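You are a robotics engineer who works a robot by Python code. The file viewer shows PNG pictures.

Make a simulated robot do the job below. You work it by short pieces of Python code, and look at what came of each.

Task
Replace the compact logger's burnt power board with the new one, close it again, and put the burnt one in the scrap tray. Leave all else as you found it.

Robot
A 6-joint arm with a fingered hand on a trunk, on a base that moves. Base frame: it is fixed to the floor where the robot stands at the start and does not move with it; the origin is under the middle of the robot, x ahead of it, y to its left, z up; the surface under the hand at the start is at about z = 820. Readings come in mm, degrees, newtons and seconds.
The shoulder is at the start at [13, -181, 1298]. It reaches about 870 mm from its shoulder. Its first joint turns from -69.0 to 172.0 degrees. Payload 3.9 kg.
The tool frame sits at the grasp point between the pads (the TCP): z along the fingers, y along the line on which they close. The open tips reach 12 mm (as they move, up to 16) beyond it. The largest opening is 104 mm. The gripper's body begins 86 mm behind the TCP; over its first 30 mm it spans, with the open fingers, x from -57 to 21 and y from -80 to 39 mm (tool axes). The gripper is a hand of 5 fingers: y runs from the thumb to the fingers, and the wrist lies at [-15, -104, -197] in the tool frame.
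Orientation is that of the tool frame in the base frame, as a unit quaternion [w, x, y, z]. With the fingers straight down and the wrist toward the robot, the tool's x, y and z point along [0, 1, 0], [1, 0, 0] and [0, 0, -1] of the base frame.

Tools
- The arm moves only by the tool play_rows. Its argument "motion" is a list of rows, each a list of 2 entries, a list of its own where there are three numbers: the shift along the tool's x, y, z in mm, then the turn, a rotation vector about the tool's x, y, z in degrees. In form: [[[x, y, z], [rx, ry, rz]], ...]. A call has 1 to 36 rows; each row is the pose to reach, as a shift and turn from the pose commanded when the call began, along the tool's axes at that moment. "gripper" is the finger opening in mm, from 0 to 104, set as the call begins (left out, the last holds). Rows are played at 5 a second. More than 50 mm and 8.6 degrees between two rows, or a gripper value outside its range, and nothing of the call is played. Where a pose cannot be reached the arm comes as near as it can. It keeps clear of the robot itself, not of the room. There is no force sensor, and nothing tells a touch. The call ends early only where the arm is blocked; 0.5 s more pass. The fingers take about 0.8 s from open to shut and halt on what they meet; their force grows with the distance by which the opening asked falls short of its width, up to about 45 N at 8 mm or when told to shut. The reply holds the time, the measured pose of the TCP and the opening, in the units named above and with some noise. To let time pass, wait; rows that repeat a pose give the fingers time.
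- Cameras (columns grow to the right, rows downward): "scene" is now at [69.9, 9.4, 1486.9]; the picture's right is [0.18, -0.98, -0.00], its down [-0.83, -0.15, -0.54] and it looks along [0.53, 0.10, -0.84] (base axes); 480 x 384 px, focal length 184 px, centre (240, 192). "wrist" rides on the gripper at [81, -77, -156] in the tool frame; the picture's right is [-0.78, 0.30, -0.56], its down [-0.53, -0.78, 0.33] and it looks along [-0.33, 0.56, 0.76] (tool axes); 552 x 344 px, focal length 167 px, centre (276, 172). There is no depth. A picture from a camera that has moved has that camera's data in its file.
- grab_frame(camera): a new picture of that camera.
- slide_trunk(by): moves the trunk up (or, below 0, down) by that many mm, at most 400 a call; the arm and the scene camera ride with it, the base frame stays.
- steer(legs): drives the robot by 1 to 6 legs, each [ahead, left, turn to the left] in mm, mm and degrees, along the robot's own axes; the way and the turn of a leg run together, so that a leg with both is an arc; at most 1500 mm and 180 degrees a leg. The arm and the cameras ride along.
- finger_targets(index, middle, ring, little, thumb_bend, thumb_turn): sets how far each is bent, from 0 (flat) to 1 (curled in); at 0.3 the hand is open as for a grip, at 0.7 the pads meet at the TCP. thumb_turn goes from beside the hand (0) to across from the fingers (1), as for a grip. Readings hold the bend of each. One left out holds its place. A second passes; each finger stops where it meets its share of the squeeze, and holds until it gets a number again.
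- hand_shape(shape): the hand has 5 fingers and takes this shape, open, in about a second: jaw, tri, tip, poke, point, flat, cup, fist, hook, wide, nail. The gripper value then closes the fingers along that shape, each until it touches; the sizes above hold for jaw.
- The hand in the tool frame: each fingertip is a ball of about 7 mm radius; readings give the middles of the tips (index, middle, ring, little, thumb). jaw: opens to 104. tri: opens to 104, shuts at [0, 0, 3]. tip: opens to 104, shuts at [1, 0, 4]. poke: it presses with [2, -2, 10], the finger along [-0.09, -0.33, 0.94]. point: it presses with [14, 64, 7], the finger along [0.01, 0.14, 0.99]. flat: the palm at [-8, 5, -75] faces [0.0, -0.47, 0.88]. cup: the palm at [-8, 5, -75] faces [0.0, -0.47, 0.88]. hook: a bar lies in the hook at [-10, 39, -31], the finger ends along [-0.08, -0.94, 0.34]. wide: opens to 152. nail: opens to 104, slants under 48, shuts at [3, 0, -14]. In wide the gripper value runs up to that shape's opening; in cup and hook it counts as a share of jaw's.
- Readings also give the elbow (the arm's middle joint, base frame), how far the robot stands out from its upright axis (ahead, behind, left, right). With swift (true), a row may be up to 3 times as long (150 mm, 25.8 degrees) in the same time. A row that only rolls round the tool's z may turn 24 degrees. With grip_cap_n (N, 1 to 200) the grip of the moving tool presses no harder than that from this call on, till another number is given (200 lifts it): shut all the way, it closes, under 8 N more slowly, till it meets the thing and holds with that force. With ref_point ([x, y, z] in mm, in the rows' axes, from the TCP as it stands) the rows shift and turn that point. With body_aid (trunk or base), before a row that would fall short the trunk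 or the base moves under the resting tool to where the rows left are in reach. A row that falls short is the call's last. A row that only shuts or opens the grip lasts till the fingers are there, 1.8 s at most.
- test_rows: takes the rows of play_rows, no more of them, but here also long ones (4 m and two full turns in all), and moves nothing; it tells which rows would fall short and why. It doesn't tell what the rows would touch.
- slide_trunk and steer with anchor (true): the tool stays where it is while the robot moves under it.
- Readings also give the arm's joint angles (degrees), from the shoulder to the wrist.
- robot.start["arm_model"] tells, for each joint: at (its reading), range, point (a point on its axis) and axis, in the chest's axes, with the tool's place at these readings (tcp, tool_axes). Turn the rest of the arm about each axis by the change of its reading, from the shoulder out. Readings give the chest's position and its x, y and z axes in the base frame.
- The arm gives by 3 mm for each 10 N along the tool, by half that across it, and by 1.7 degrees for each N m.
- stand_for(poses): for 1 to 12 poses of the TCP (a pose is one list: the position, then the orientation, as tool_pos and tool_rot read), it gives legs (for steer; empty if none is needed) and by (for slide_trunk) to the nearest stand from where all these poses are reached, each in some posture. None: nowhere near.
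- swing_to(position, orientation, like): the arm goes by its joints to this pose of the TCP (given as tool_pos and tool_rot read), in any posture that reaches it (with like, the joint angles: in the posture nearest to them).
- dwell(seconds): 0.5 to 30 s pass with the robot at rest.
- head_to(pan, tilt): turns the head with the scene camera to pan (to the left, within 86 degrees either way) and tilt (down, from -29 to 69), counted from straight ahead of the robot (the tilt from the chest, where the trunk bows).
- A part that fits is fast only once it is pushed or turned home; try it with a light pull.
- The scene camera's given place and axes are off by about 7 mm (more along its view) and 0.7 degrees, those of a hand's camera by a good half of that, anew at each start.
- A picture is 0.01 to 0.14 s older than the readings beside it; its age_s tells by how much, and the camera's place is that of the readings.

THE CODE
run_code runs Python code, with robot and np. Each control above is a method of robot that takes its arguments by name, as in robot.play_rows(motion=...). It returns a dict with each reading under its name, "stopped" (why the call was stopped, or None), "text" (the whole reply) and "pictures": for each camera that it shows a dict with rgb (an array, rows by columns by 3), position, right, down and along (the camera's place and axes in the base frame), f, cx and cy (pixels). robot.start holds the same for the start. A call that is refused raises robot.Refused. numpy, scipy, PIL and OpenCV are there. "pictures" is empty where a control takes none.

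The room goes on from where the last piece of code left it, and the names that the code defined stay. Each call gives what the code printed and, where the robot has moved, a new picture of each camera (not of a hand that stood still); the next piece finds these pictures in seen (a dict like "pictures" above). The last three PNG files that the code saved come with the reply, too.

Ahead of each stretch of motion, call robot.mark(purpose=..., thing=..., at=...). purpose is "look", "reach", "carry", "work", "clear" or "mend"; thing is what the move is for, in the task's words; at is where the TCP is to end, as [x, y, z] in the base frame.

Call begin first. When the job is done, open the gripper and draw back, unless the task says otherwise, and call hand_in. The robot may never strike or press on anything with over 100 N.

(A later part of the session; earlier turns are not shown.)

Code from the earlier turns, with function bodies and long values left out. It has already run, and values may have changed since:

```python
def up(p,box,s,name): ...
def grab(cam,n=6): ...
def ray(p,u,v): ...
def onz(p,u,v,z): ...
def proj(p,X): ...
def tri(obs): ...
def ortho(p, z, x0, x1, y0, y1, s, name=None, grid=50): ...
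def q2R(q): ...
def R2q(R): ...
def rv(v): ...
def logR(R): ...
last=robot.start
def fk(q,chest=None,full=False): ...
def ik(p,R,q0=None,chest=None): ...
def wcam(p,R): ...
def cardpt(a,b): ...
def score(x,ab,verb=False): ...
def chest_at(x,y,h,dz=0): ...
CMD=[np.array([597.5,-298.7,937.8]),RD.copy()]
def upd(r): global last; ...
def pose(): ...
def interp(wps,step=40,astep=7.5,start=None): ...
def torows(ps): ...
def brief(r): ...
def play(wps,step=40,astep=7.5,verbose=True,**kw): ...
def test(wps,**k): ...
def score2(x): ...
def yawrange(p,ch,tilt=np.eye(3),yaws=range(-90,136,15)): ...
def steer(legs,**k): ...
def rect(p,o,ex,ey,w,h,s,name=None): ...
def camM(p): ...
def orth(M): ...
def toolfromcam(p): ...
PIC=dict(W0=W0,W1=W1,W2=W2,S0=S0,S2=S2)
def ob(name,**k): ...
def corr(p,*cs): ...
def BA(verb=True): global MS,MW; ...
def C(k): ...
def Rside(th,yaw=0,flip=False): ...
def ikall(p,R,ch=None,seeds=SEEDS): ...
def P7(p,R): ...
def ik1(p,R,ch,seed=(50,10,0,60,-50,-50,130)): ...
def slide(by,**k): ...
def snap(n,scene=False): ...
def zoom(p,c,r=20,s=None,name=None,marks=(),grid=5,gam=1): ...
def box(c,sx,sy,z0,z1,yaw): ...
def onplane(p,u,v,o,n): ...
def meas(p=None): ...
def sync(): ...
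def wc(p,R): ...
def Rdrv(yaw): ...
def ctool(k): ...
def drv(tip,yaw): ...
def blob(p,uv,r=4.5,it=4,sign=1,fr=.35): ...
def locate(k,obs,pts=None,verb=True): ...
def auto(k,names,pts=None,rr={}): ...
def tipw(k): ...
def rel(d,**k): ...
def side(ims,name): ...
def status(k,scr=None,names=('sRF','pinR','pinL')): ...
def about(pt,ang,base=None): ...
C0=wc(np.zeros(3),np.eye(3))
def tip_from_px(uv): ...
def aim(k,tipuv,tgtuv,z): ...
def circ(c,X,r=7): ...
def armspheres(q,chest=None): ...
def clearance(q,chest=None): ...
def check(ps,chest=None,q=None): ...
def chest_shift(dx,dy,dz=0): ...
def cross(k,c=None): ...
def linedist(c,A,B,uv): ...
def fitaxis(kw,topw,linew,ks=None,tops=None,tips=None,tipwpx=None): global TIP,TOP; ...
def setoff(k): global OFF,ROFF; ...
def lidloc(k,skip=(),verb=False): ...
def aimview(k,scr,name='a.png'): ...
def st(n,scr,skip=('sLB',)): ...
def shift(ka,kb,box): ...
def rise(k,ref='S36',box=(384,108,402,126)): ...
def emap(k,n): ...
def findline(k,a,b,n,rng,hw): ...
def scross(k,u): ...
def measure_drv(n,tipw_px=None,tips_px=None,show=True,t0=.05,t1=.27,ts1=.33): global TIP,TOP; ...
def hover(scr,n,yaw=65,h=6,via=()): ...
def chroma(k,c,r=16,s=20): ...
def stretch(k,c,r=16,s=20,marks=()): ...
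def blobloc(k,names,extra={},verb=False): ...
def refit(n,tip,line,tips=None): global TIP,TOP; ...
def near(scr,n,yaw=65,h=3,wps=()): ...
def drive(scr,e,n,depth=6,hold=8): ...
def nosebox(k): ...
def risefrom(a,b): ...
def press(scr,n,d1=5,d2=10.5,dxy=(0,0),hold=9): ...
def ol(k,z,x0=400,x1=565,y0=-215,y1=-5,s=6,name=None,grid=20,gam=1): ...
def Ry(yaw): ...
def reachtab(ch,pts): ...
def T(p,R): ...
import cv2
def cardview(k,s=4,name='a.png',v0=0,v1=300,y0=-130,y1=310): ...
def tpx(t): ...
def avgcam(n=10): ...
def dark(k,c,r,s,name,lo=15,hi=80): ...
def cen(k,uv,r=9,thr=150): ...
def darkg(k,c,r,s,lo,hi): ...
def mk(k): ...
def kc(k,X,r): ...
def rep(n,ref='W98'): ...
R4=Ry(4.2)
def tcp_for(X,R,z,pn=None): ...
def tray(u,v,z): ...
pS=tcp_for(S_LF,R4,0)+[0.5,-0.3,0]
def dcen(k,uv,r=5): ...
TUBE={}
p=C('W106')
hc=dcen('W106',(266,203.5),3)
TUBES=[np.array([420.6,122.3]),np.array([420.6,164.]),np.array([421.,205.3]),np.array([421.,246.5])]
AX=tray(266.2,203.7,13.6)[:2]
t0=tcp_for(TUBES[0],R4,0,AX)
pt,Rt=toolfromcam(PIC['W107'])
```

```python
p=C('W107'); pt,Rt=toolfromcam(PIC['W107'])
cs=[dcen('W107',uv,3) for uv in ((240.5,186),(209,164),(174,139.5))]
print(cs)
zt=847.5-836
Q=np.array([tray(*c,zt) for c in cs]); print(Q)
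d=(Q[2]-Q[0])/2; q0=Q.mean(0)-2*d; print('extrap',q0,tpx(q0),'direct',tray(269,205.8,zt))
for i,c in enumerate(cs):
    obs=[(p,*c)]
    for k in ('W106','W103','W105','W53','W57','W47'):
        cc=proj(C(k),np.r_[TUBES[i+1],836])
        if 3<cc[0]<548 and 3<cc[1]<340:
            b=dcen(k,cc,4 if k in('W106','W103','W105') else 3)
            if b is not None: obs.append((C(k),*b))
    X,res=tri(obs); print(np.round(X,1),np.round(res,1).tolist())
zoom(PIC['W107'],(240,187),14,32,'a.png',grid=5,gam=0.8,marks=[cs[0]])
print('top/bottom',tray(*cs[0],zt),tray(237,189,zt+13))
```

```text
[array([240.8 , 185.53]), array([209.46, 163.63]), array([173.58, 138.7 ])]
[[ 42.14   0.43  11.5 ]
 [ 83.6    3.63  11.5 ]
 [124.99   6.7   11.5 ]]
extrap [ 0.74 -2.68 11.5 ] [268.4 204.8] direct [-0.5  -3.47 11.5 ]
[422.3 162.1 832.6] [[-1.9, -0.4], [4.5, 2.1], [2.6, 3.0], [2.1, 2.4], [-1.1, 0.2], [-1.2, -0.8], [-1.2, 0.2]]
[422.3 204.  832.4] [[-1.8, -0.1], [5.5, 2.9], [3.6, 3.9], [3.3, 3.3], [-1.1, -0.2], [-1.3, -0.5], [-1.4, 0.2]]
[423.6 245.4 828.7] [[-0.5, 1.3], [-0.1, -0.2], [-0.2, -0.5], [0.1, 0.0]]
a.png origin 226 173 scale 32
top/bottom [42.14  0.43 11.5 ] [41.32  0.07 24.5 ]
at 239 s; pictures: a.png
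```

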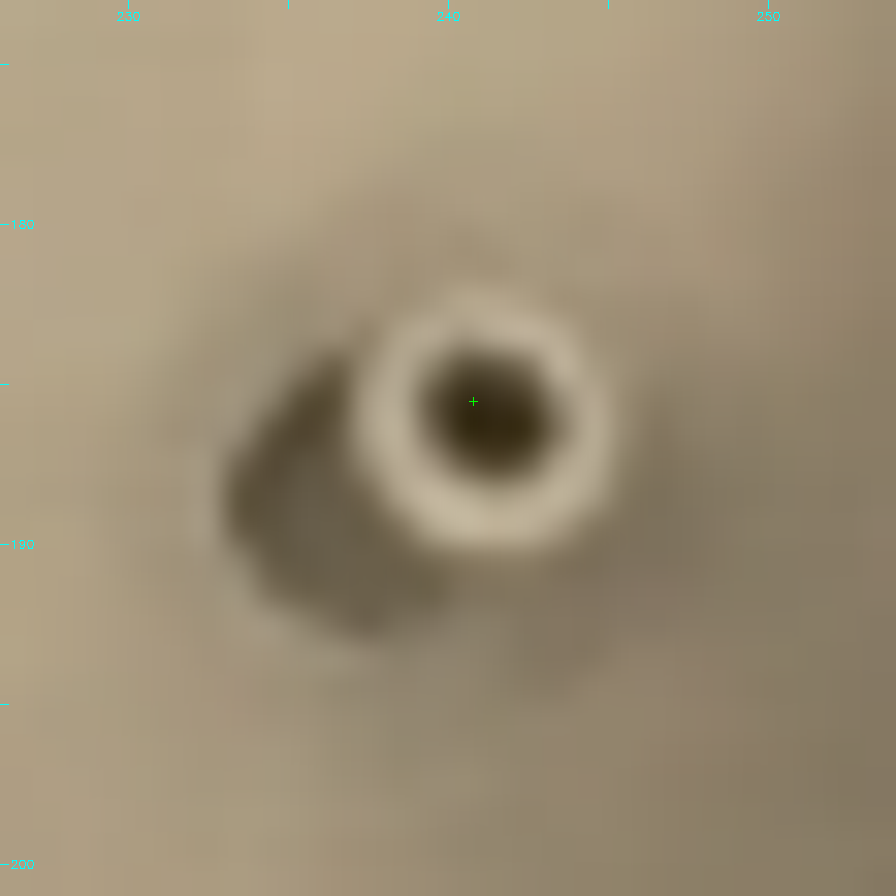

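```python
def tmove(d,**kw):
    # shift along tool axes from CMD
    return play([(CMD[0]+CMD[1]@np.array(x,float),CMD[1]) for x in d],**kw)
def tubes_px(k,idx,zt,ref):
    # idx: tube indices visible; ref: tool xy of tube 0 guess
    out={}
    for i in idx:
        g=np.array([ref[0]+41.45*i,ref[1]+3.1*i,zt]); c=dcen(k,tpx(g)-0.5,3)+0.5
        out[i]=tray(*c,zt)
    return out
def hole0(k,zt,ref,idx=(1,2,3),tgt=0):
    o=tubes_px(k,idx,zt,ref); I=np.array(list(o)); Q=np.array(list(o.values()))
    A=np.c_[np.ones(len(I)),I]; co=np.linalg.lstsq(A,Q,rcond=None)[0]
    return co[0]+co[1]*tgt,co[1]
h,d=hole0('W107',11,(0.3,-3.3)); print(h,d,tpx(h))
tipT=np.array([AX[0],AX[1],6.3]); los=(tipT-C0['position']); los/=los[2]
D=np.array([0.1,-3.45,11])-tipT-los*2.2; print(D)
tmove([D])
snap('108'); pt,Rt=toolfromcam(PIC['W108']); print(pt)
h,d=hole0('W108',8.5,(2,-1)); print(h,d,tpx(h))
zoom(PIC['W108'],(270,203),14,32,'a.png',grid=5,gam=0.8,marks=[tpx(h)])
```

```text
[ 0.11 -3.13 11.  ] [41.38  3.14  0.  ] [268.9 205.2]
[-1.91 -2.47  2.5 ]
t 239.3 stop None pos [421.9 118.  845.3] err [1.4 0.7 0.8] rerr [ 0.1 -0.4  0. ] w 0.2 q [7.7, 21.9, 0.0, 120.4, 20.6, -85.2, 7.5]
[420.59 116.39 844.39]
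[ 1.08 -0.74  8.5 ] [41.35  3.17  0.  ] [270.  202.8]
a.png origin 256 189 scale 32
at 239 s; pictures: scene, wrist, a.png
```

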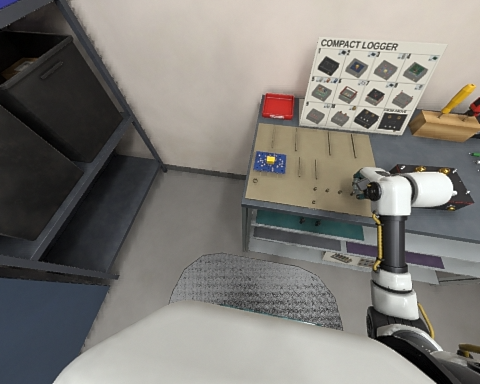

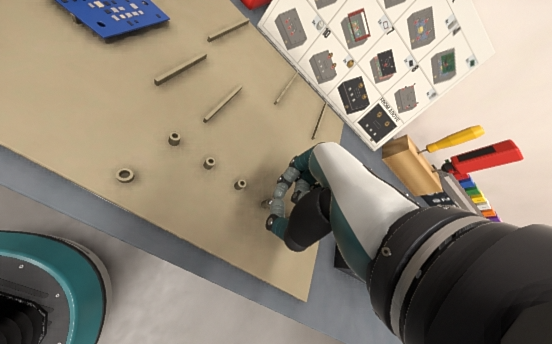

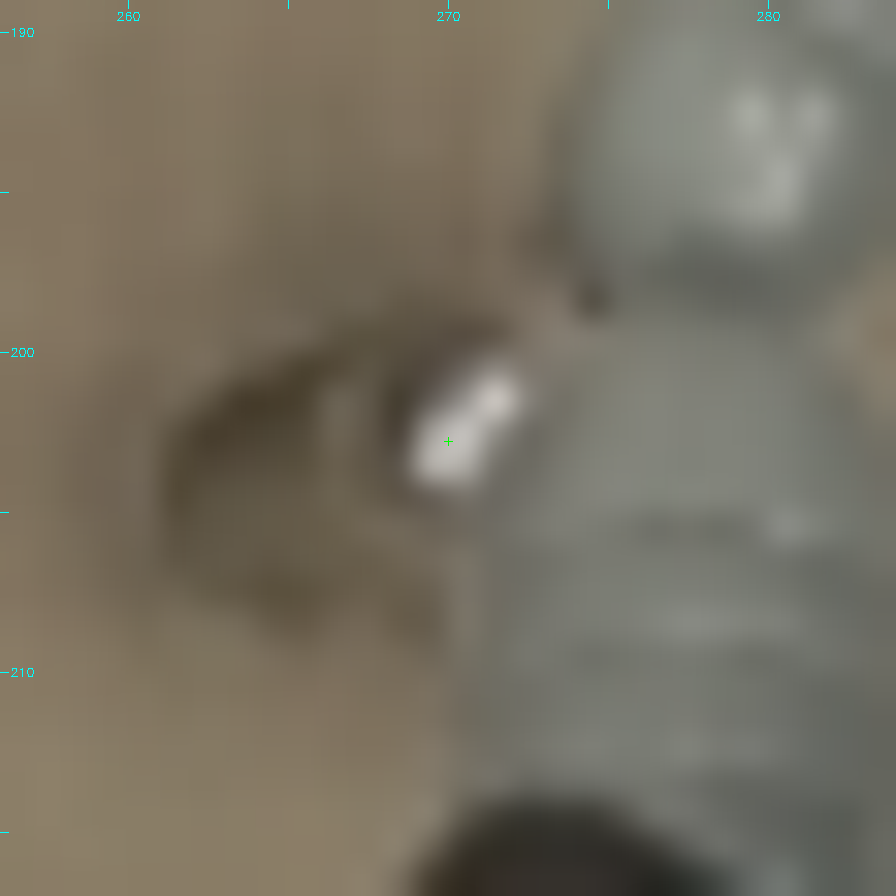

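```python
tmove([(-2.0,1.6,2.4),(-2.0,1.6,5.5)])
print(last['fingertips'])
snap('109'); pt,Rt=toolfromcam(PIC['W109']); print(pt)
h,d=hole0('W109',3,(3,-2)); print(h,d,tpx(h))
zoom(PIC['W109'],(270,203),14,32,'a.png',grid=5,gam=0.8,marks=[tpx(h)])
```

```text
t 240.1 stop None pos [422.  116.  839.5] err [-0.2  0.6  0.5] rerr [ 0.1 -0.4  0. ] w 0.2 q [7.4, 22.0, 0.0, 119.5, 20.7, -84.1, 7.3]
[[5.2, 3.9, -14.3], [-8.5, -2.8, -53.4], [-24.9, -5.7, -61.8], [-36.6, -7.3, -67.4], [2.1, -9.8, -15.2]]
[421.91 115.2  839.5 ]
[ 3.06 -1.45  3.  ] [41.27  3.11 -0.  ] [270.9 201.6]
a.png origin 256 189 scale 32
at 240 s; pictures: scene, wrist, a.png
```

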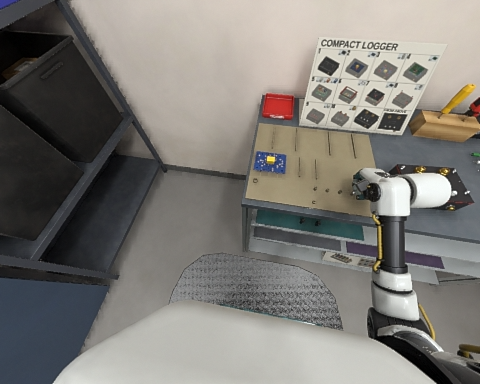

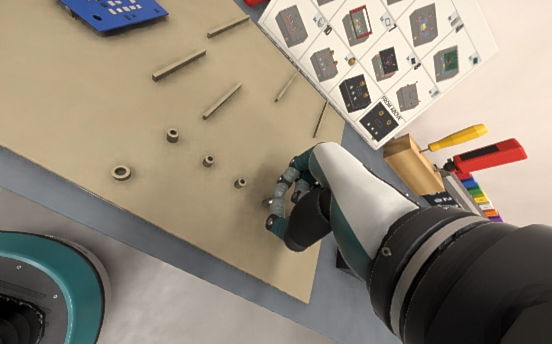

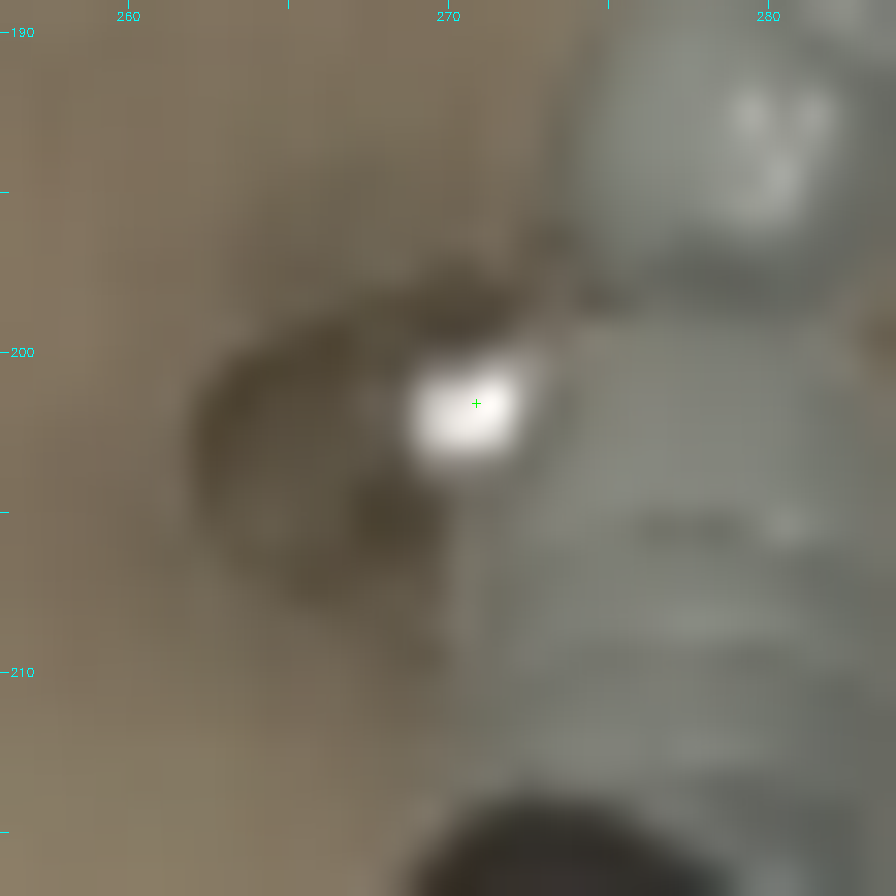

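```python
tmove([(0,0.2,3),(0,0.2,6)])
print(last['fingertips'])
snap('110'); pt,Rt=toolfromcam(PIC['W110']); print(pt)
h,d=hole0('W110',-3,(3,-2)); print(h,d,tpx(h))
zoom(PIC['W110'],(272,201),14,32,'a.png',grid=5,gam=0.7,marks=[tpx(h)])
```

```text
t 240.9 stop None pos [422.4 117.4 833.9] err [-0.   1.9  0.9] rerr [ 0.1 -0.4  0. ] w 0.2 q [7.0, 21.6, 0.0, 118.8, 20.3, -83.1, 6.8]
[[4.2, 4.0, -13.8], [-8.8, -2.7, -56.2], [-24.8, -4.7, -63.9], [-36.5, -6.3, -69.4], [3.1, -9.5, -14.6]]
[422.69 116.04 834.24]
[ 2.76 -1.39 -3.  ] [41.3   3.14  0.  ] [273.9 200.7]
a.png origin 258 187 scale 32
at 241 s; pictures: scene, wrist, a.png
```

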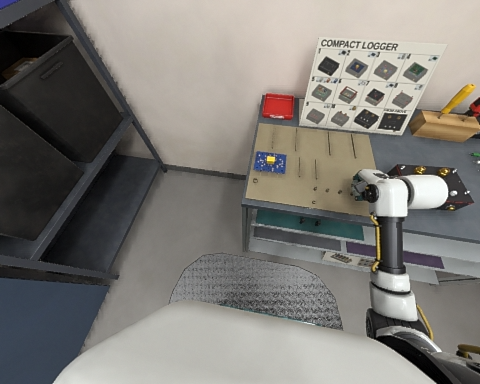

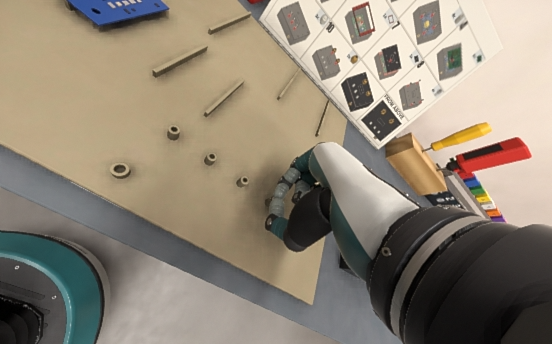

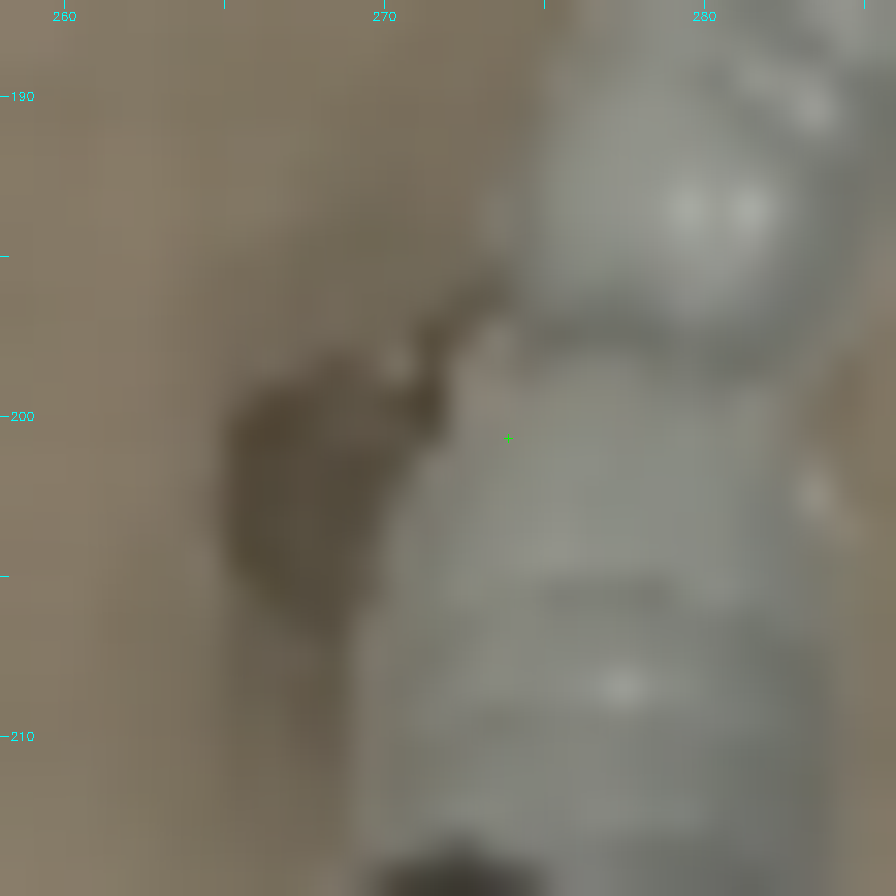

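```python
tmove([(0,0,2)])
robot.mark(purpose="clear", thing="front-left lid screw", at=(CMD[0]+[0,0,25]).round(1).tolist())
P_T0=CMD[0].copy(); print('release cmd',P_T0)
tmove([(0,0,0),(0,0,0),(0,0,-8),(0,0,-24)],gripper=19)
snap('111')
zoom(PIC['W111'],(262,201),30,15,'a.png',grid=5,gam=0.8)
```

```text
t 241.4 stop None pos [422.6 117.3 833.6] err [0.2 1.8 2.6] rerr [ 0.  -0.5  0. ] w 0.2 q [6.9, 21.5, 0.0, 118.8, 20.1, -83.0, 6.7]
release cmd [422.45 115.46 831.  ]
t 243.5 stop None pos [421.3 115.1 856.4] err [-1.1 -0.4  1.4] rerr [ 0.  -0.2 -0.1] w 20.2 q [8.6, 23.1, 0.0, 121.2, 21.7, -86.7, 8.4]
a.png origin 232 171 scale 15
at 243 s; pictures: scene, wrist, a.png
```

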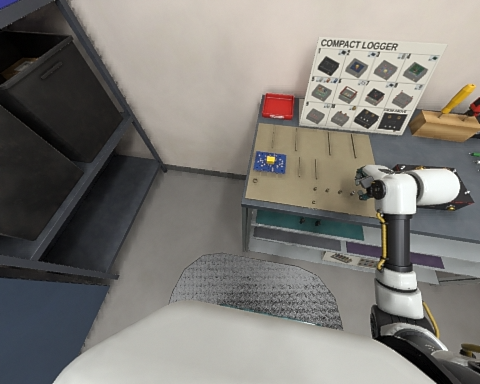

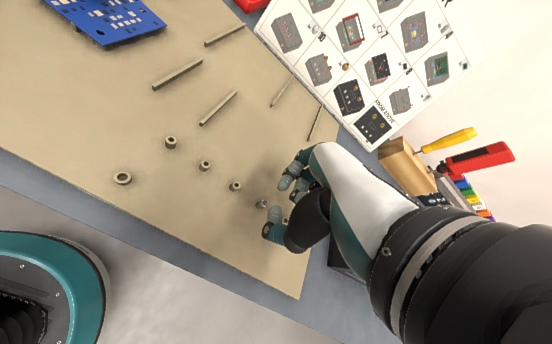

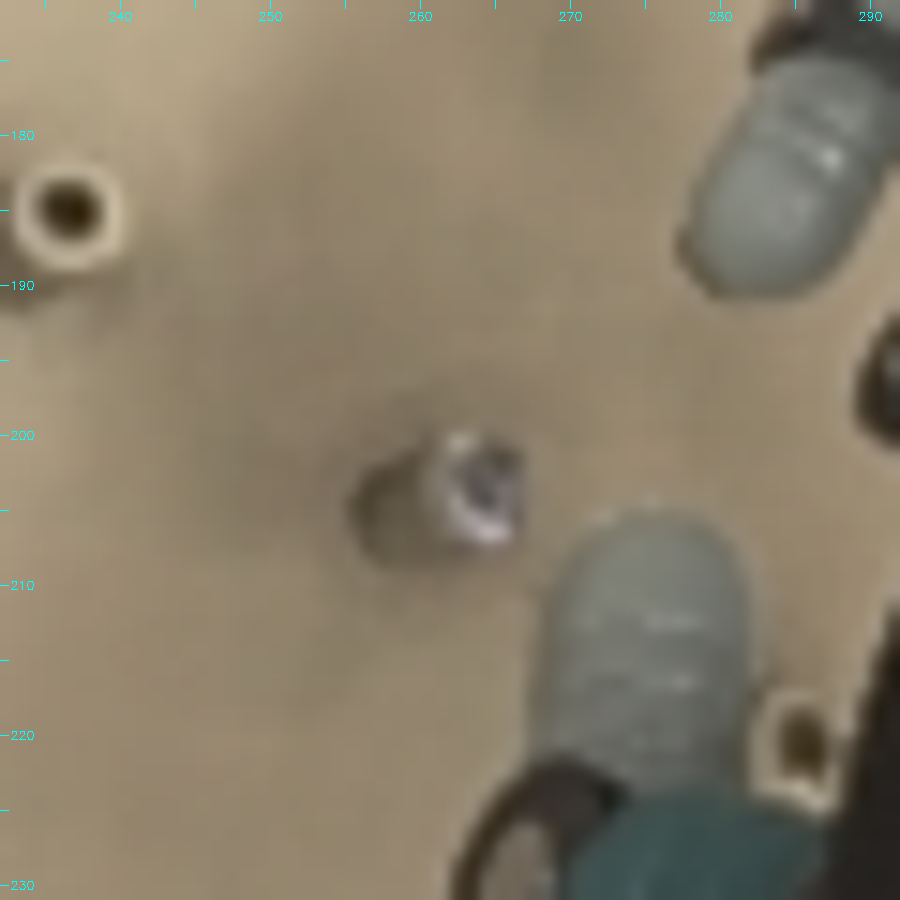

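```python
pt,Rt=toolfromcam(PIC['W111']); print(pt)
ZT=839.5
h,d=hole0('W111',855.7-ZT,(3,-1)); print(h,d,tpx(h))
for z in (10,12,14,16): print(z,tray(264.3,203.4,z))
S_LB=np.array([517.4,-24.6]); S_RF=np.array([450.2,-192.2]); S_RB=np.array([529.6,-186.15])
PN=np.array([2.6,0.0,0])
pS=tcp_for(S_LB,R4,0)+[-0.5,-0.3,0]
robot.mark(purpose="reach", thing="back-left lid screw", at=(pS+[0,0,876]).round(1).tolist())
play([(CMD[0]+[8,-10,30],R4),(np.array([470,45,900.]),R4),(pS+[-4,8,900],R4),(pS+[0,0,893],R4),(pS+[0,0,885],R4)])
snap('112'); pt,Rt=toolfromcam(PIC['W112']); print(pt)
zoom(PIC['W112'],(276,200),18,25,'a.png',grid=5,gam=0.8,marks=[tpx([2.6,0,885-890.7])])
```

```text
[423.44 114.43 855.66]
[ 4.95 -2.64 16.2 ] [40.69  3.15  0.  ] [263.7 203.8]
10 [ 7.18 -4.55 10.  ]
12 [ 6.29 -3.66 12.  ]
14 [ 5.41 -2.77 14.  ]
16 [ 4.53 -1.87 16.  ]
t 245.3 stop None pos [518.7 -27.4 885.7] err [1.6 0.1 0.7] rerr [ 0.2 -0.2 -0.1] w 20.2 q [29.0, 37.1, 0.0, 89.6, 39.6, -78.1, -3.9]
[518.88 -28.   884.09]
a.png origin 258 182 scale 25
at 245 s; pictures: scene, wrist, a.png
```

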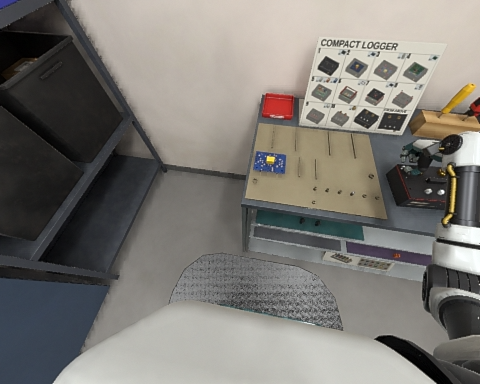

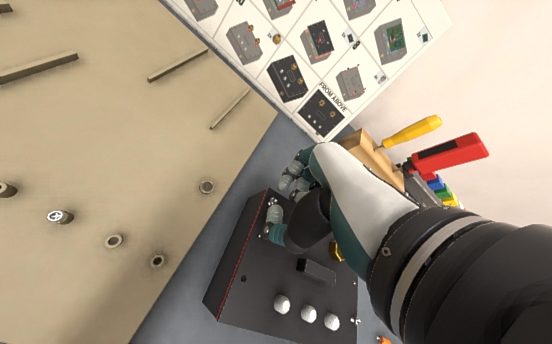

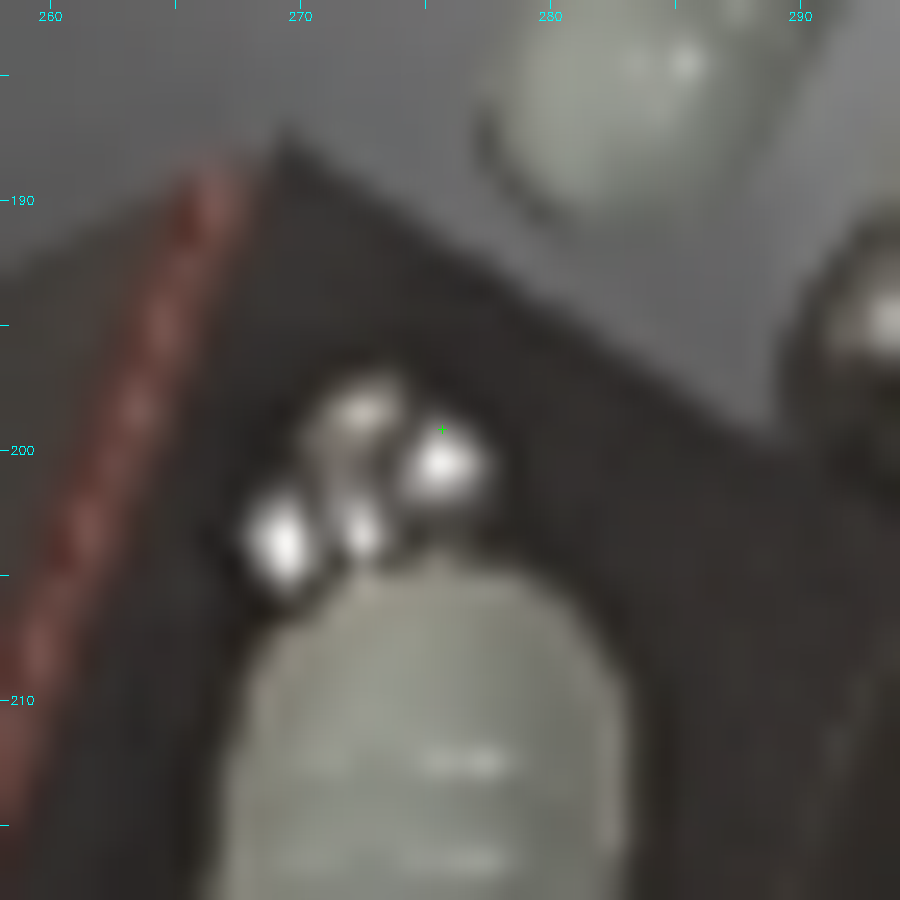

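```python
def pick_screw(name,dxy,n,zc=875.8):
    q=CMD[0]+CMD[1]@np.array([dxy[0],dxy[1],0.]); q[2]=0; R=CMD[1]
    play([(q+[0,0,z],R) for z in (880,877,zc)],gripper=15)
    robot.mark(purpose="work", thing=name, at=(q+[0,0,876]).round(1).tolist())
    play([(q+[0,0,zc],R)]*3,gripper=0,grip_cap_n=5)
    print(last['fingertips'])
    robot.mark(purpose="carry", thing=name, at=(q+[0,0,896]).round(1).tolist())
    play([(q+[0,0,z],R) for z in (879,884,890,896)])
    print(last['fingertips'])
    snap(n); pt,Rt=toolfromcam(PIC['W'+n]); print(pt)
    zoom(PIC['W'+n],(270,203),12,38,'a.png',grid=5,gam=0.8,marks=[(269.5,202.5),(266.2,203.7)])
print(tray(274.5,200.6,885-890.7))
pick_screw("back-left lid screw",(0.2,-1.2),'113')
```

```text
[ 3.45 -2.26 -5.7 ]
t 246.4 stop None pos [517.3 -27.8 876.3] err [ 1.4 -0.4  0.5] rerr [ 0.1 -0.4 -0.1] w 15.2 q [28.0, 37.0, 0.0, 89.4, 39.5, -76.8, -4.2]
t 248.0 stop None pos [517.4 -27.2 876.1] err [1.5 0.2 0.3] rerr [ 0.2 -0.3  0. ] w 1.5 q [28.1, 37.0, 0.0, 89.3, 39.5, -76.9, -4.1]
[[3.8, 4.1, -13.4], [-9.1, -2.7, -52.4], [-24.4, -6.8, -61.4], [-36.5, -8.1, -66.3], [1.8, -9.1, -16.5]]
t 249.3 stop None pos [515.5 -27.  896.4] err [-0.4  0.4  0.4] rerr [ 0.2 -0.3  0. ] w 0.0 q [29.2, 38.2, 0.0, 91.1, 40.4, -79.4, -2.9]
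[[3.8, 4.1, -13.4], [-8.8, -1.5, -56.6], [-25.9, -5.2, -64.0], [-36.3, -6.6, -69.5], [2.2, -9.1, -16.6]]
[515.5  -28.17 897.04]
a.png origin 258 191 scale 38
at 249 s; pictures: scene, wrist, a.png
```

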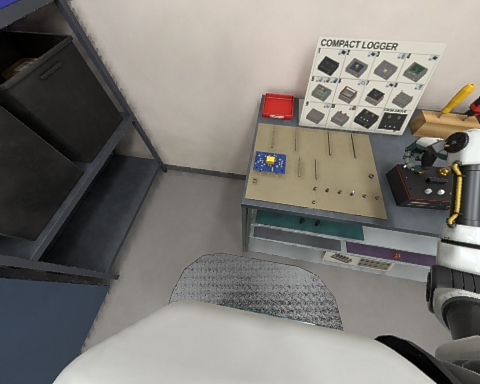

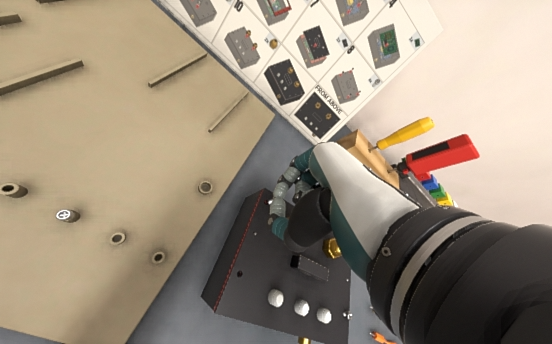

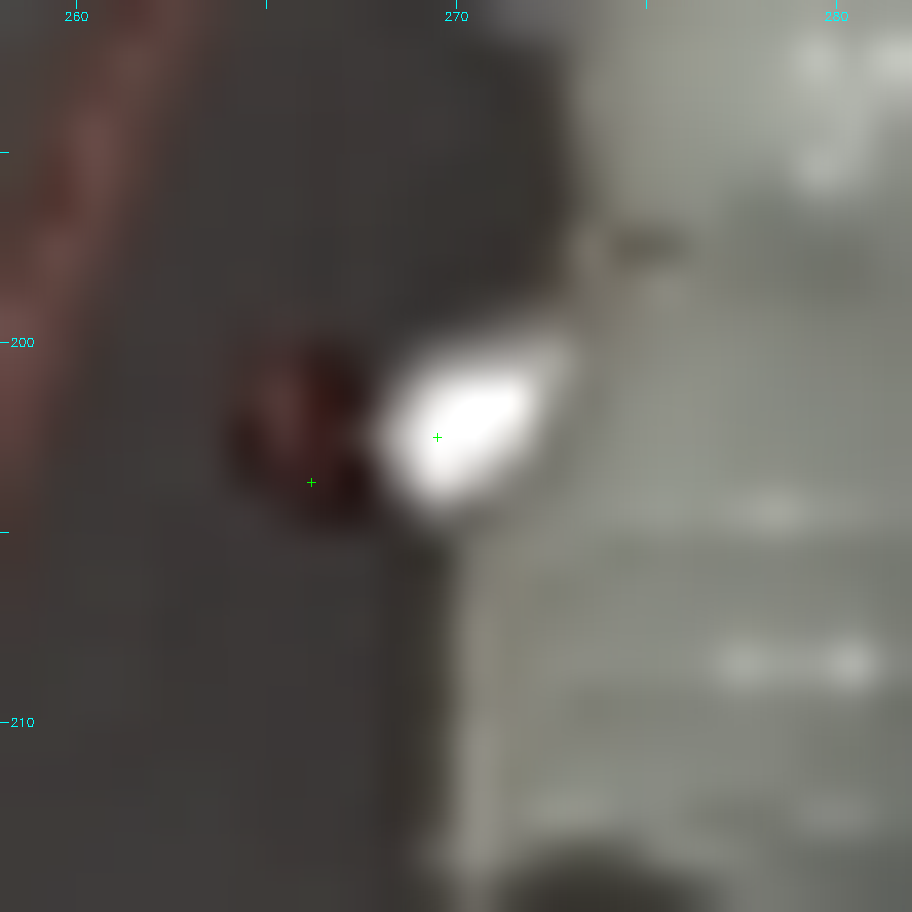

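```python
TC=[np.array([421.2,116.7+40.8*i,0]) for i in range(4)]
TIPPX=(269.5,202.4); tipT=tray(*TIPPX,6.3); print(tipT)
def to_tube(i,name,n,via):
    robot.mark(purpose="carry", thing=name, at=(TC[i]+[0,0,834]).round(1).tolist())
    play(via+[(TC[i]+[2,-12,876],R4),(TC[i]+[0,0,862],R4),(TC[i]+[0,0,856],R4)])
    snap(n); pt,Rt=toolfromcam(PIC['W'+n]); 
    zt=(pt[2]+last['tool_pos'][2])/2-ZT
    c=dcen('W'+n,tpx([3,-2,zt])-0.5,3)+0.5
    h=tray(*c,zt); print(pt,c,h)
    zoom(PIC['W'+n],(268,203),14,32,'a.png',grid=5,gam=0.8,marks=[c,TIPPX])
    return h
h=to_tube(1,"back-left lid screw",'114',[(CMD[0]+[-6,10,5],R4),(np.array([470,65,897.]),R4)])
```

```text
[ 2.9 -1.7  6.3]
t 251.5 stop None pos [420.3 158.2 855.4] err [-0.9  0.7 -0.6] rerr [ 0.2 -0.3  0. ] w 0.0 q [10.6, 10.5, 0.0, 122.4, 11.4, -91.7, 2.5]
[420.24 156.5  855.62] [265.19 203.44] [ 3.37 -1.31 16.01]
a.png origin 254 189 scale 32
at 252 s; pictures: scene, wrist, a.png
```

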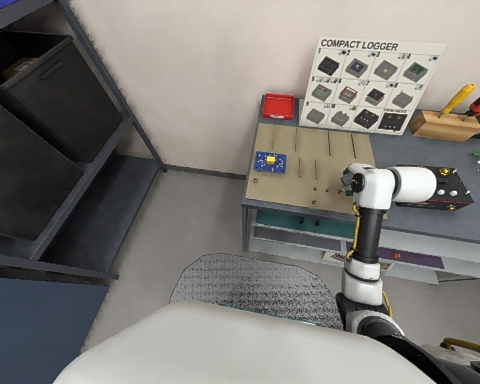

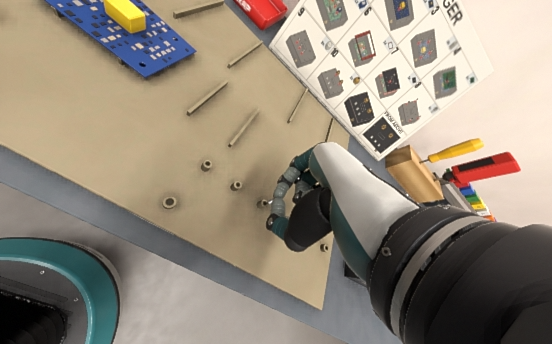

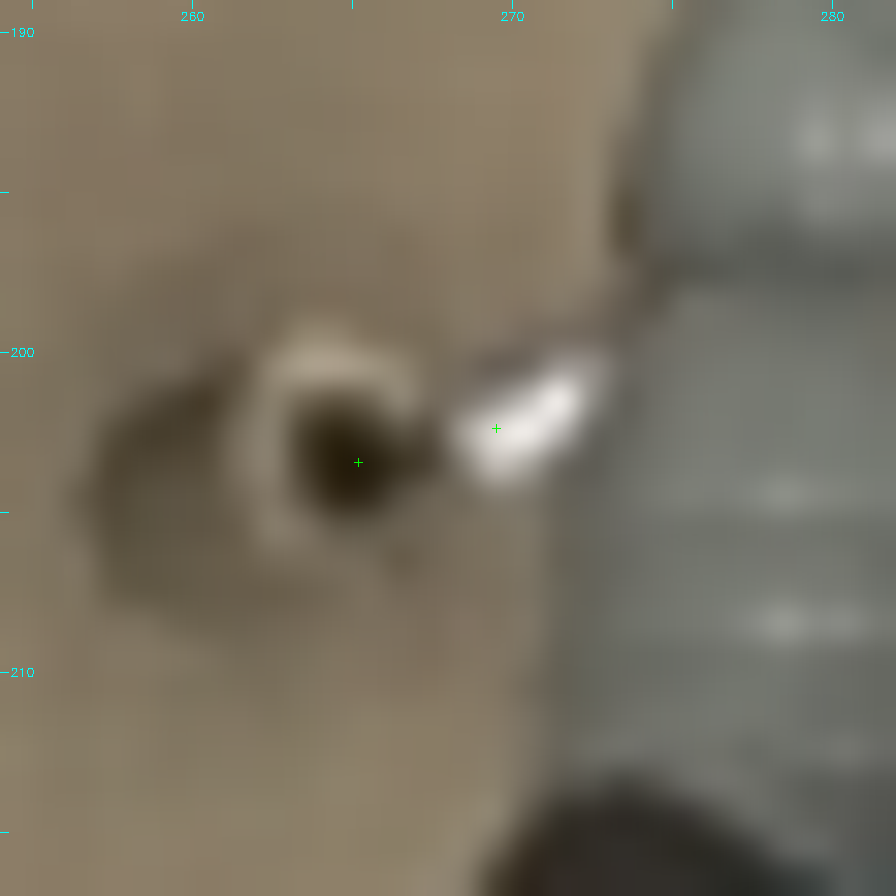

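```python
def nb(k,zt,guess):
    c=dcen(k,tpx([guess[0],guess[1],zt])-0.5,3)+0.5
    return tray(*c,zt)
h=tray(264.9,203.2,16); n0=nb('W114',16,h[:2]+[40.7,3.1]); off=h-n0; print(h,n0,off)
tmove([(h[0]-2.9+0.3,h[1]+1.7-0.8,8.7)])
snap('115'); pt,Rt=toolfromcam(PIC['W115']); zt=(pt[2]+last['tool_pos'][2])/2-ZT
h=nb('W115',zt,(43.6,1.4))+off; print(zt,h,tpx(h))
zoom(PIC['W115'],(268,203),14,32,'a.png',grid=5,gam=0.8,marks=[tpx(h),TIPPX])
```

```text
[ 3.86 -1.24 16.  ] [44.36  1.62 16.  ] [-40.5   -2.85   0.  ]
t 252.1 stop None pos [419.8 158.4 847.6] err [-1.  -0.3  0.3] rerr [ 0.2 -0.3  0. ] w 0.0 q [9.8, 9.9, 0.0, 121.6, 10.8, -90.2, 2.0]
8.18478043616733 [ 2.1  -0.42  8.18] [269.5 202.1]
a.png origin 254 189 scale 32
at 252 s; pictures: scene, wrist, a.png
```

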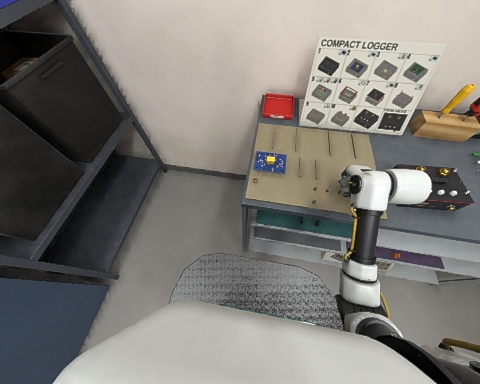

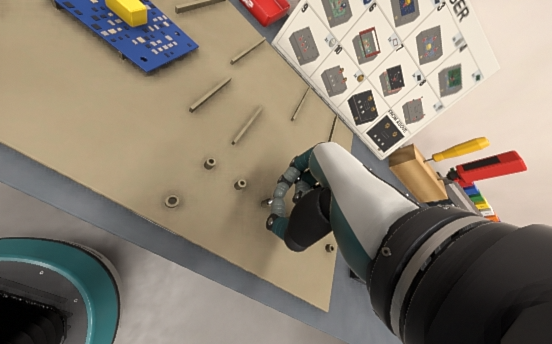

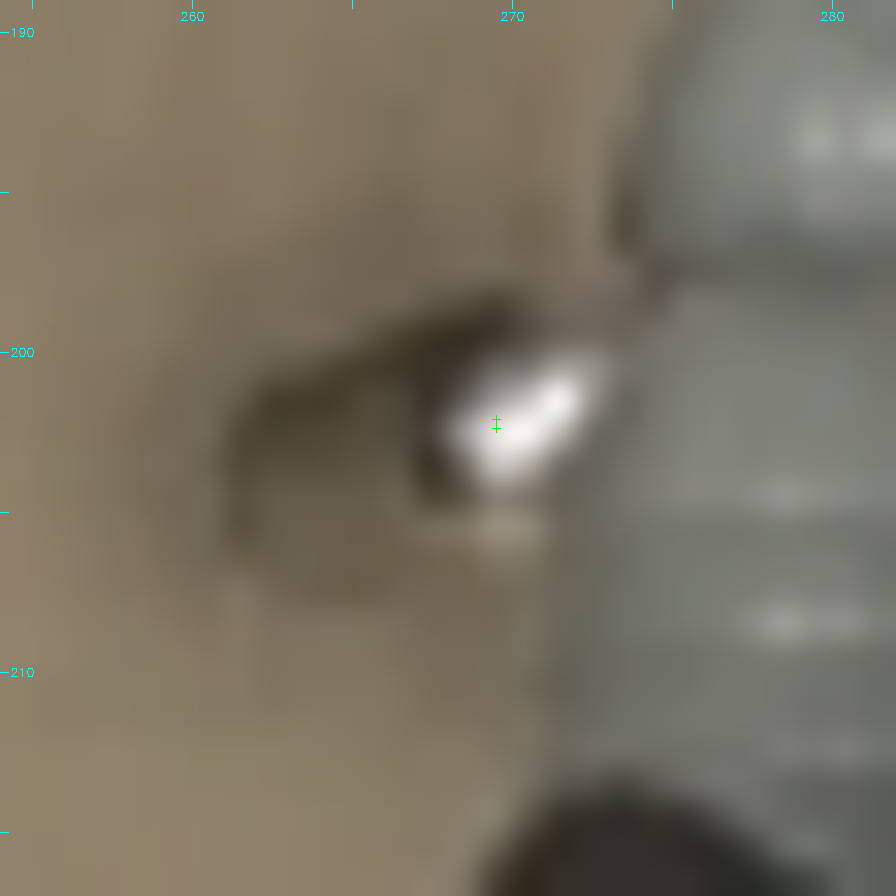

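```python
tmove([(-1.0,1.4,2.5),(-1.0,1.4,6),(-0.9,1.3,12.5)])
snap('116'); pt,Rt=toolfromcam(PIC['W116']); zt=(pt[2]+last['tool_pos'][2])/2-ZT
h=nb('W116',zt,(43.6,1.4))+off; print(zt,h,tpx(h),last['fingertips'])
zoom(PIC['W116'],(272,201),14,32,'a.png',grid=5,gam=0.8,marks=[tpx(h),TIPPX])
```

```text
t 253.1 stop None pos [421.4 158.6 835.5] err [-0.7  0.7  0.7] rerr [ 0.2 -0.3  0. ] w 0.0 q [9.0, 9.8, 0.0, 120.0, 10.7, -87.8, 1.6]
-4.51839619964926 [ 3.7  -2.77 -4.52] [273.6 201.1] [[3.8, 4.1, -13.4], [-8.8, -1.5, -56.6], [-25.9, -5.2, -64.0], [-36.3, -6.6, -69.5], [2.2, -9.1, -16.6]]
a.png origin 258 187 scale 32
at 253 s; pictures: scene, wrist, a.png
```

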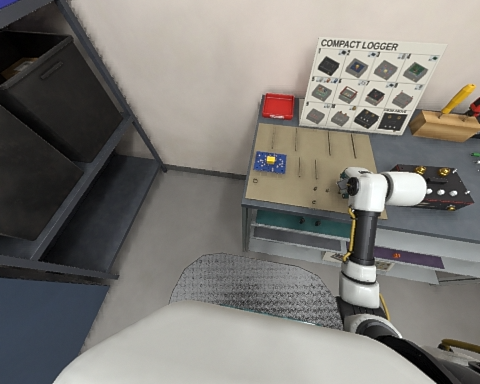

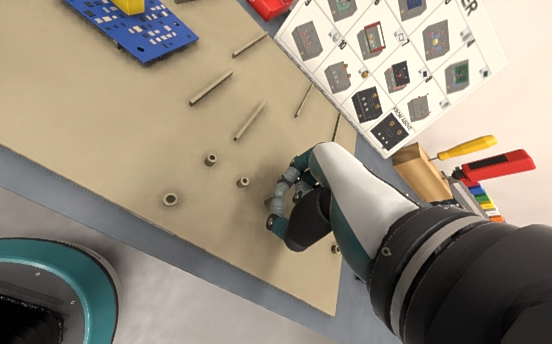

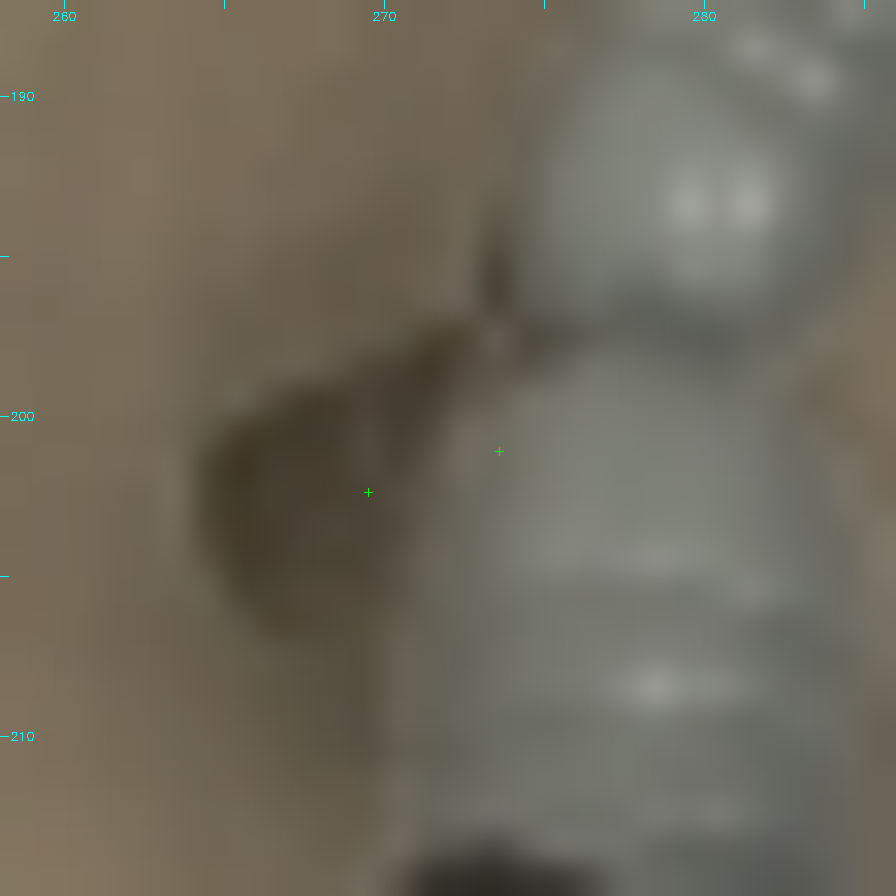

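```python
def release(name):
    robot.mark(purpose="clear", thing=name, at=(CMD[0]+[0,0,20]).round(1).tolist())
    print('release at',CMD[0]); 
    tmove([(0,0,0.7),(0,0,0.7)],gripper=17)
def to_screw(S,name,n,via):
    pS=tcp_for(S,R4,0)+[-0.5,-0.3,0]
    robot.mark(purpose="reach", thing=name, at=(pS+[0,0,876]).round(1).tolist())
    play(via+[(pS+[0,8,902],R4),(pS+[0,0,894],R4),(pS+[0,0,885],R4)])
    snap(n); pt,Rt=toolfromcam(PIC['W'+n]); print(pt)
    zoom(PIC['W'+n],(276,200),18,25,'a.png',grid=5,gam=0.8,marks=[tpx([2.9,-1,885-890.7])])
REL={0:np.array([422.45,115.46])}; REL[1]=CMD[0][:2].copy()
release("back-left lid screw")
to_screw(S_RF,"front-right lid screw",'117',[(CMD[0]+[0,0,14],R4),(CMD[0]+[3,-18,45],R4),(np.array([432,70,906.]),R4),(np.array([446,-140,906.]),R4)])
```

```text
release at [422.13 157.93 834.8 ]
t 254.5 stop None pos [423.1 158.3 833.5] err [ 1.   0.4 -0.6] rerr [ 0.2 -0.3  0. ] w 17.5 q [9.0, 9.8, 0.0, 119.7, 10.6, -87.6, 1.5]
t 257.8 stop None pos [ 450.2 -195.9  884.5] err [ 0.3 -0.8 -0.5] rerr [ 0.2 -0.3  0. ] w 17.4 q [24.9, 59.0, 0.0, 71.7, 67.4, -66.3, -21.5]
[ 451.52 -196.11  883.82]
a.png origin 258 182 scale 25
at 258 s; pictures: scene, wrist, a.png
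```

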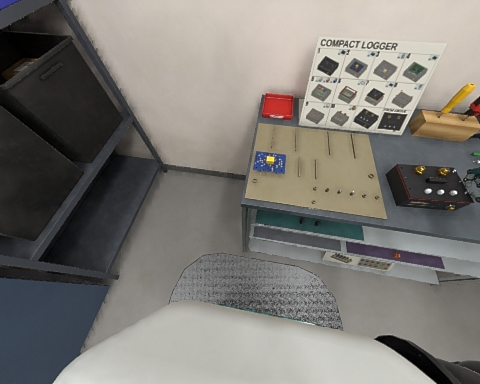

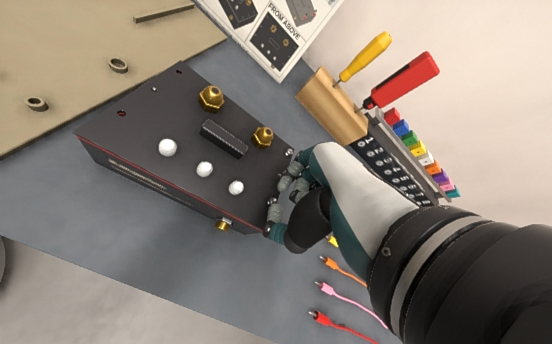

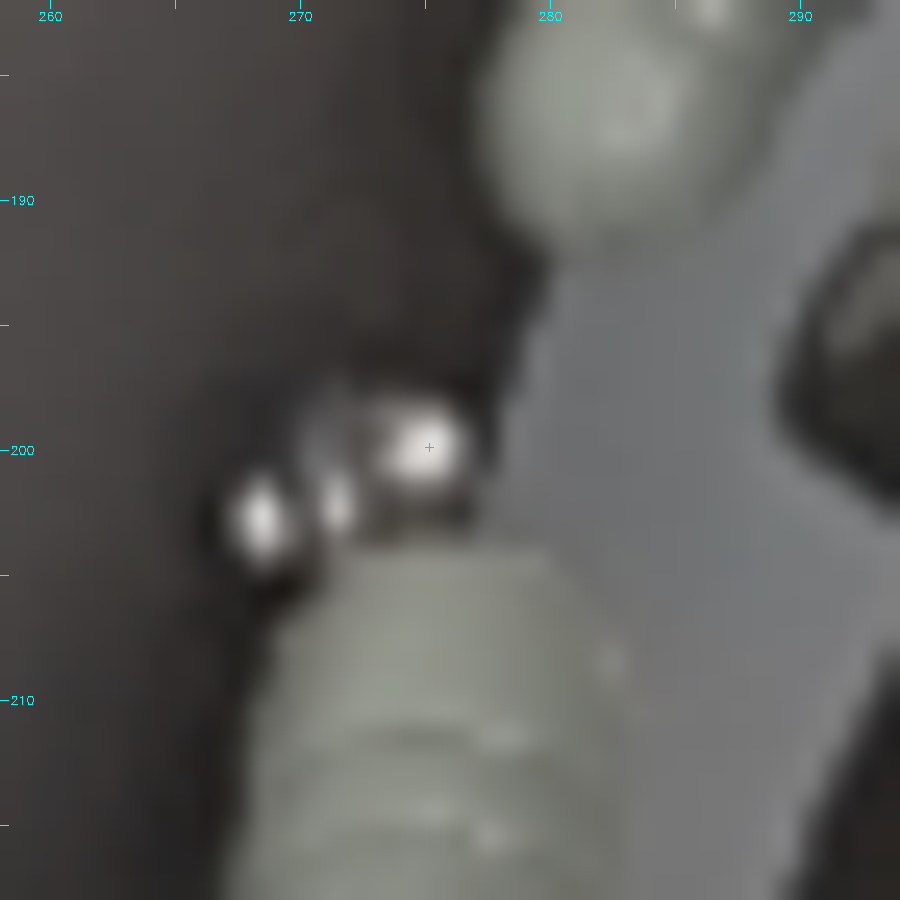

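```python
t=tray(273.7,200.1,884.2-890.7); print(t)
pick_screw("front-right lid screw",(t[0]-3.25,t[1]+1.1),'118')
```

```text
[ 5.03 -2.65 -6.5 ]
t 258.8 stop None pos [ 448.9 -192.8  875. ] err [ 0.7  0.6 -0.8] rerr [ 0.2 -0.3  0. ] w 14.7 q [23.2, 58.9, 0.0, 72.3, 67.6, -64.8, -21.1]
t 260.0 stop None pos [ 449.7 -190.8  875.7] err [ 1.5  2.6 -0.1] rerr [ 0.3 -0.4  0. ] w 2.7 q [23.3, 58.8, 0.0, 72.2, 67.6, -64.9, -21.1]
[[3.8, 5.3, -13.2], [-7.9, -4.2, -50.4], [-24.5, -7.3, -57.8], [-36.4, -6.5, -64.4], [3.4, -10.3, -16.7]]
t 261.3 stop None pos [ 447.4 -193.2  895.7] err [-0.8  0.2 -0.3] rerr [ 0.2 -0.3 -0.1] w 0.0 q [23.4, 60.9, 0.0, 74.0, 68.7, -66.2, -19.5]
[[3.9, 4.4, -12.2], [-7.8, -4.8, -55.4], [-24.7, -5.7, -63.7], [-35.8, -7.1, -68.3], [3.4, -10.3, -16.7]]
[ 447.78 -194.51  894.89]
a.png origin 258 191 scale 38
at 261 s; pictures: scene, wrist, a.png
```

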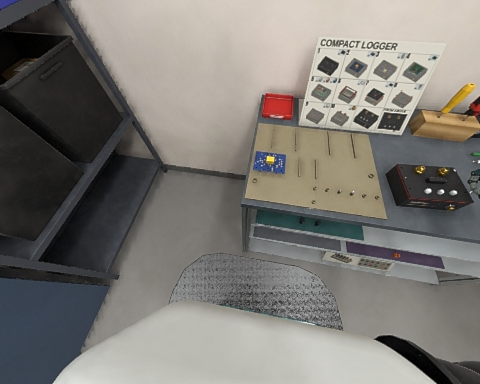

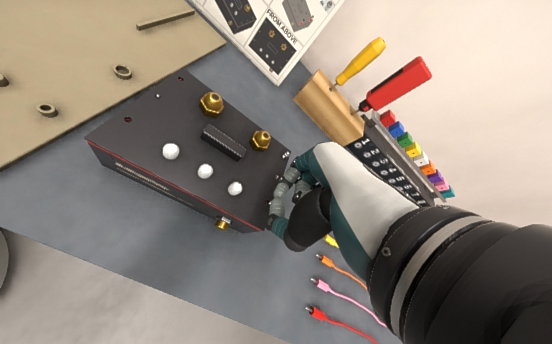

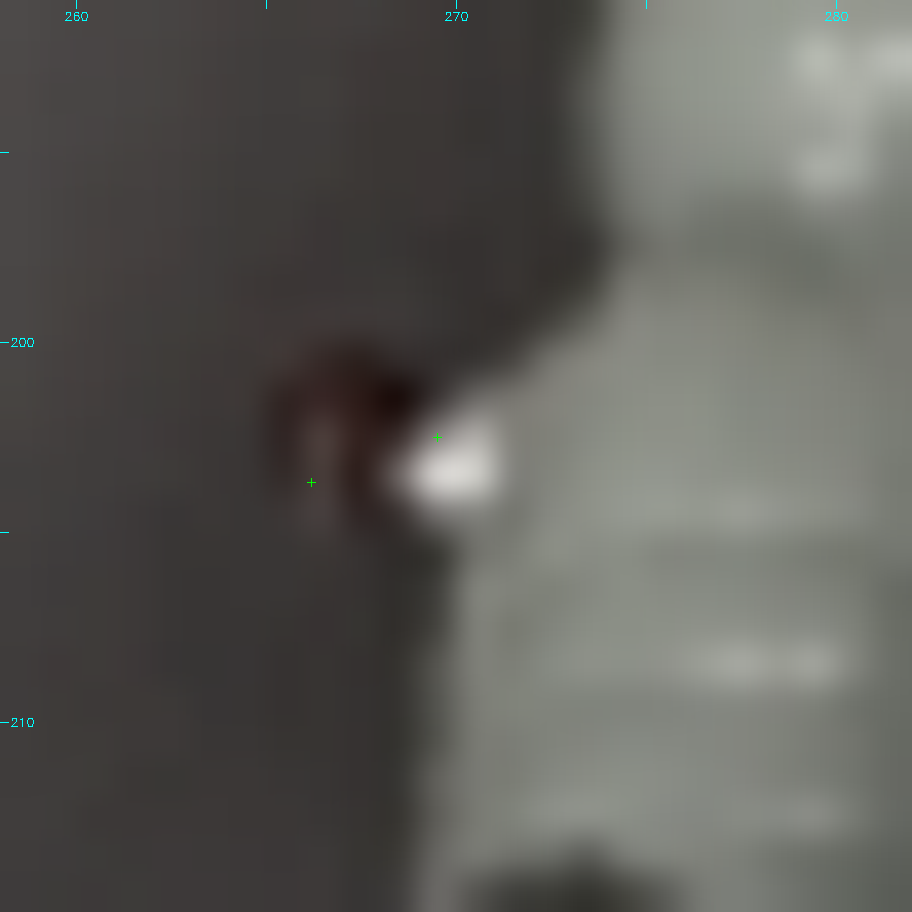

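```python
TIPPX=(270.0,203.0); tipT=tray(*TIPPX,5.8); print(tipT)
TC=[np.array([421.6,117.0+40.8*i,0]) for i in range(4)]
h=to_tube(2,"front-right lid screw",'119',[(CMD[0]+[-2,10,12],R4),(np.array([440,-140,912.]),R4),(np.array([428,90,908.]),R4)])
```

```text
[ 2.25 -2.27  5.8 ]
t 264.5 stop None pos [422.  198.2 854.8] err [ 0.4 -0.4 -1.2] rerr [ 0.  -0.3 -0.1] w 0.0 q [12.3, -1.7, 0.0, 121.6, 0.8, -93.2, -4.0]
[422.73 199.27 855.49] [265.54 204.21] [ 2.73 -2.13 15.64]
a.png origin 254 189 scale 32
at 264 s; pictures: scene, wrist, a.png
```

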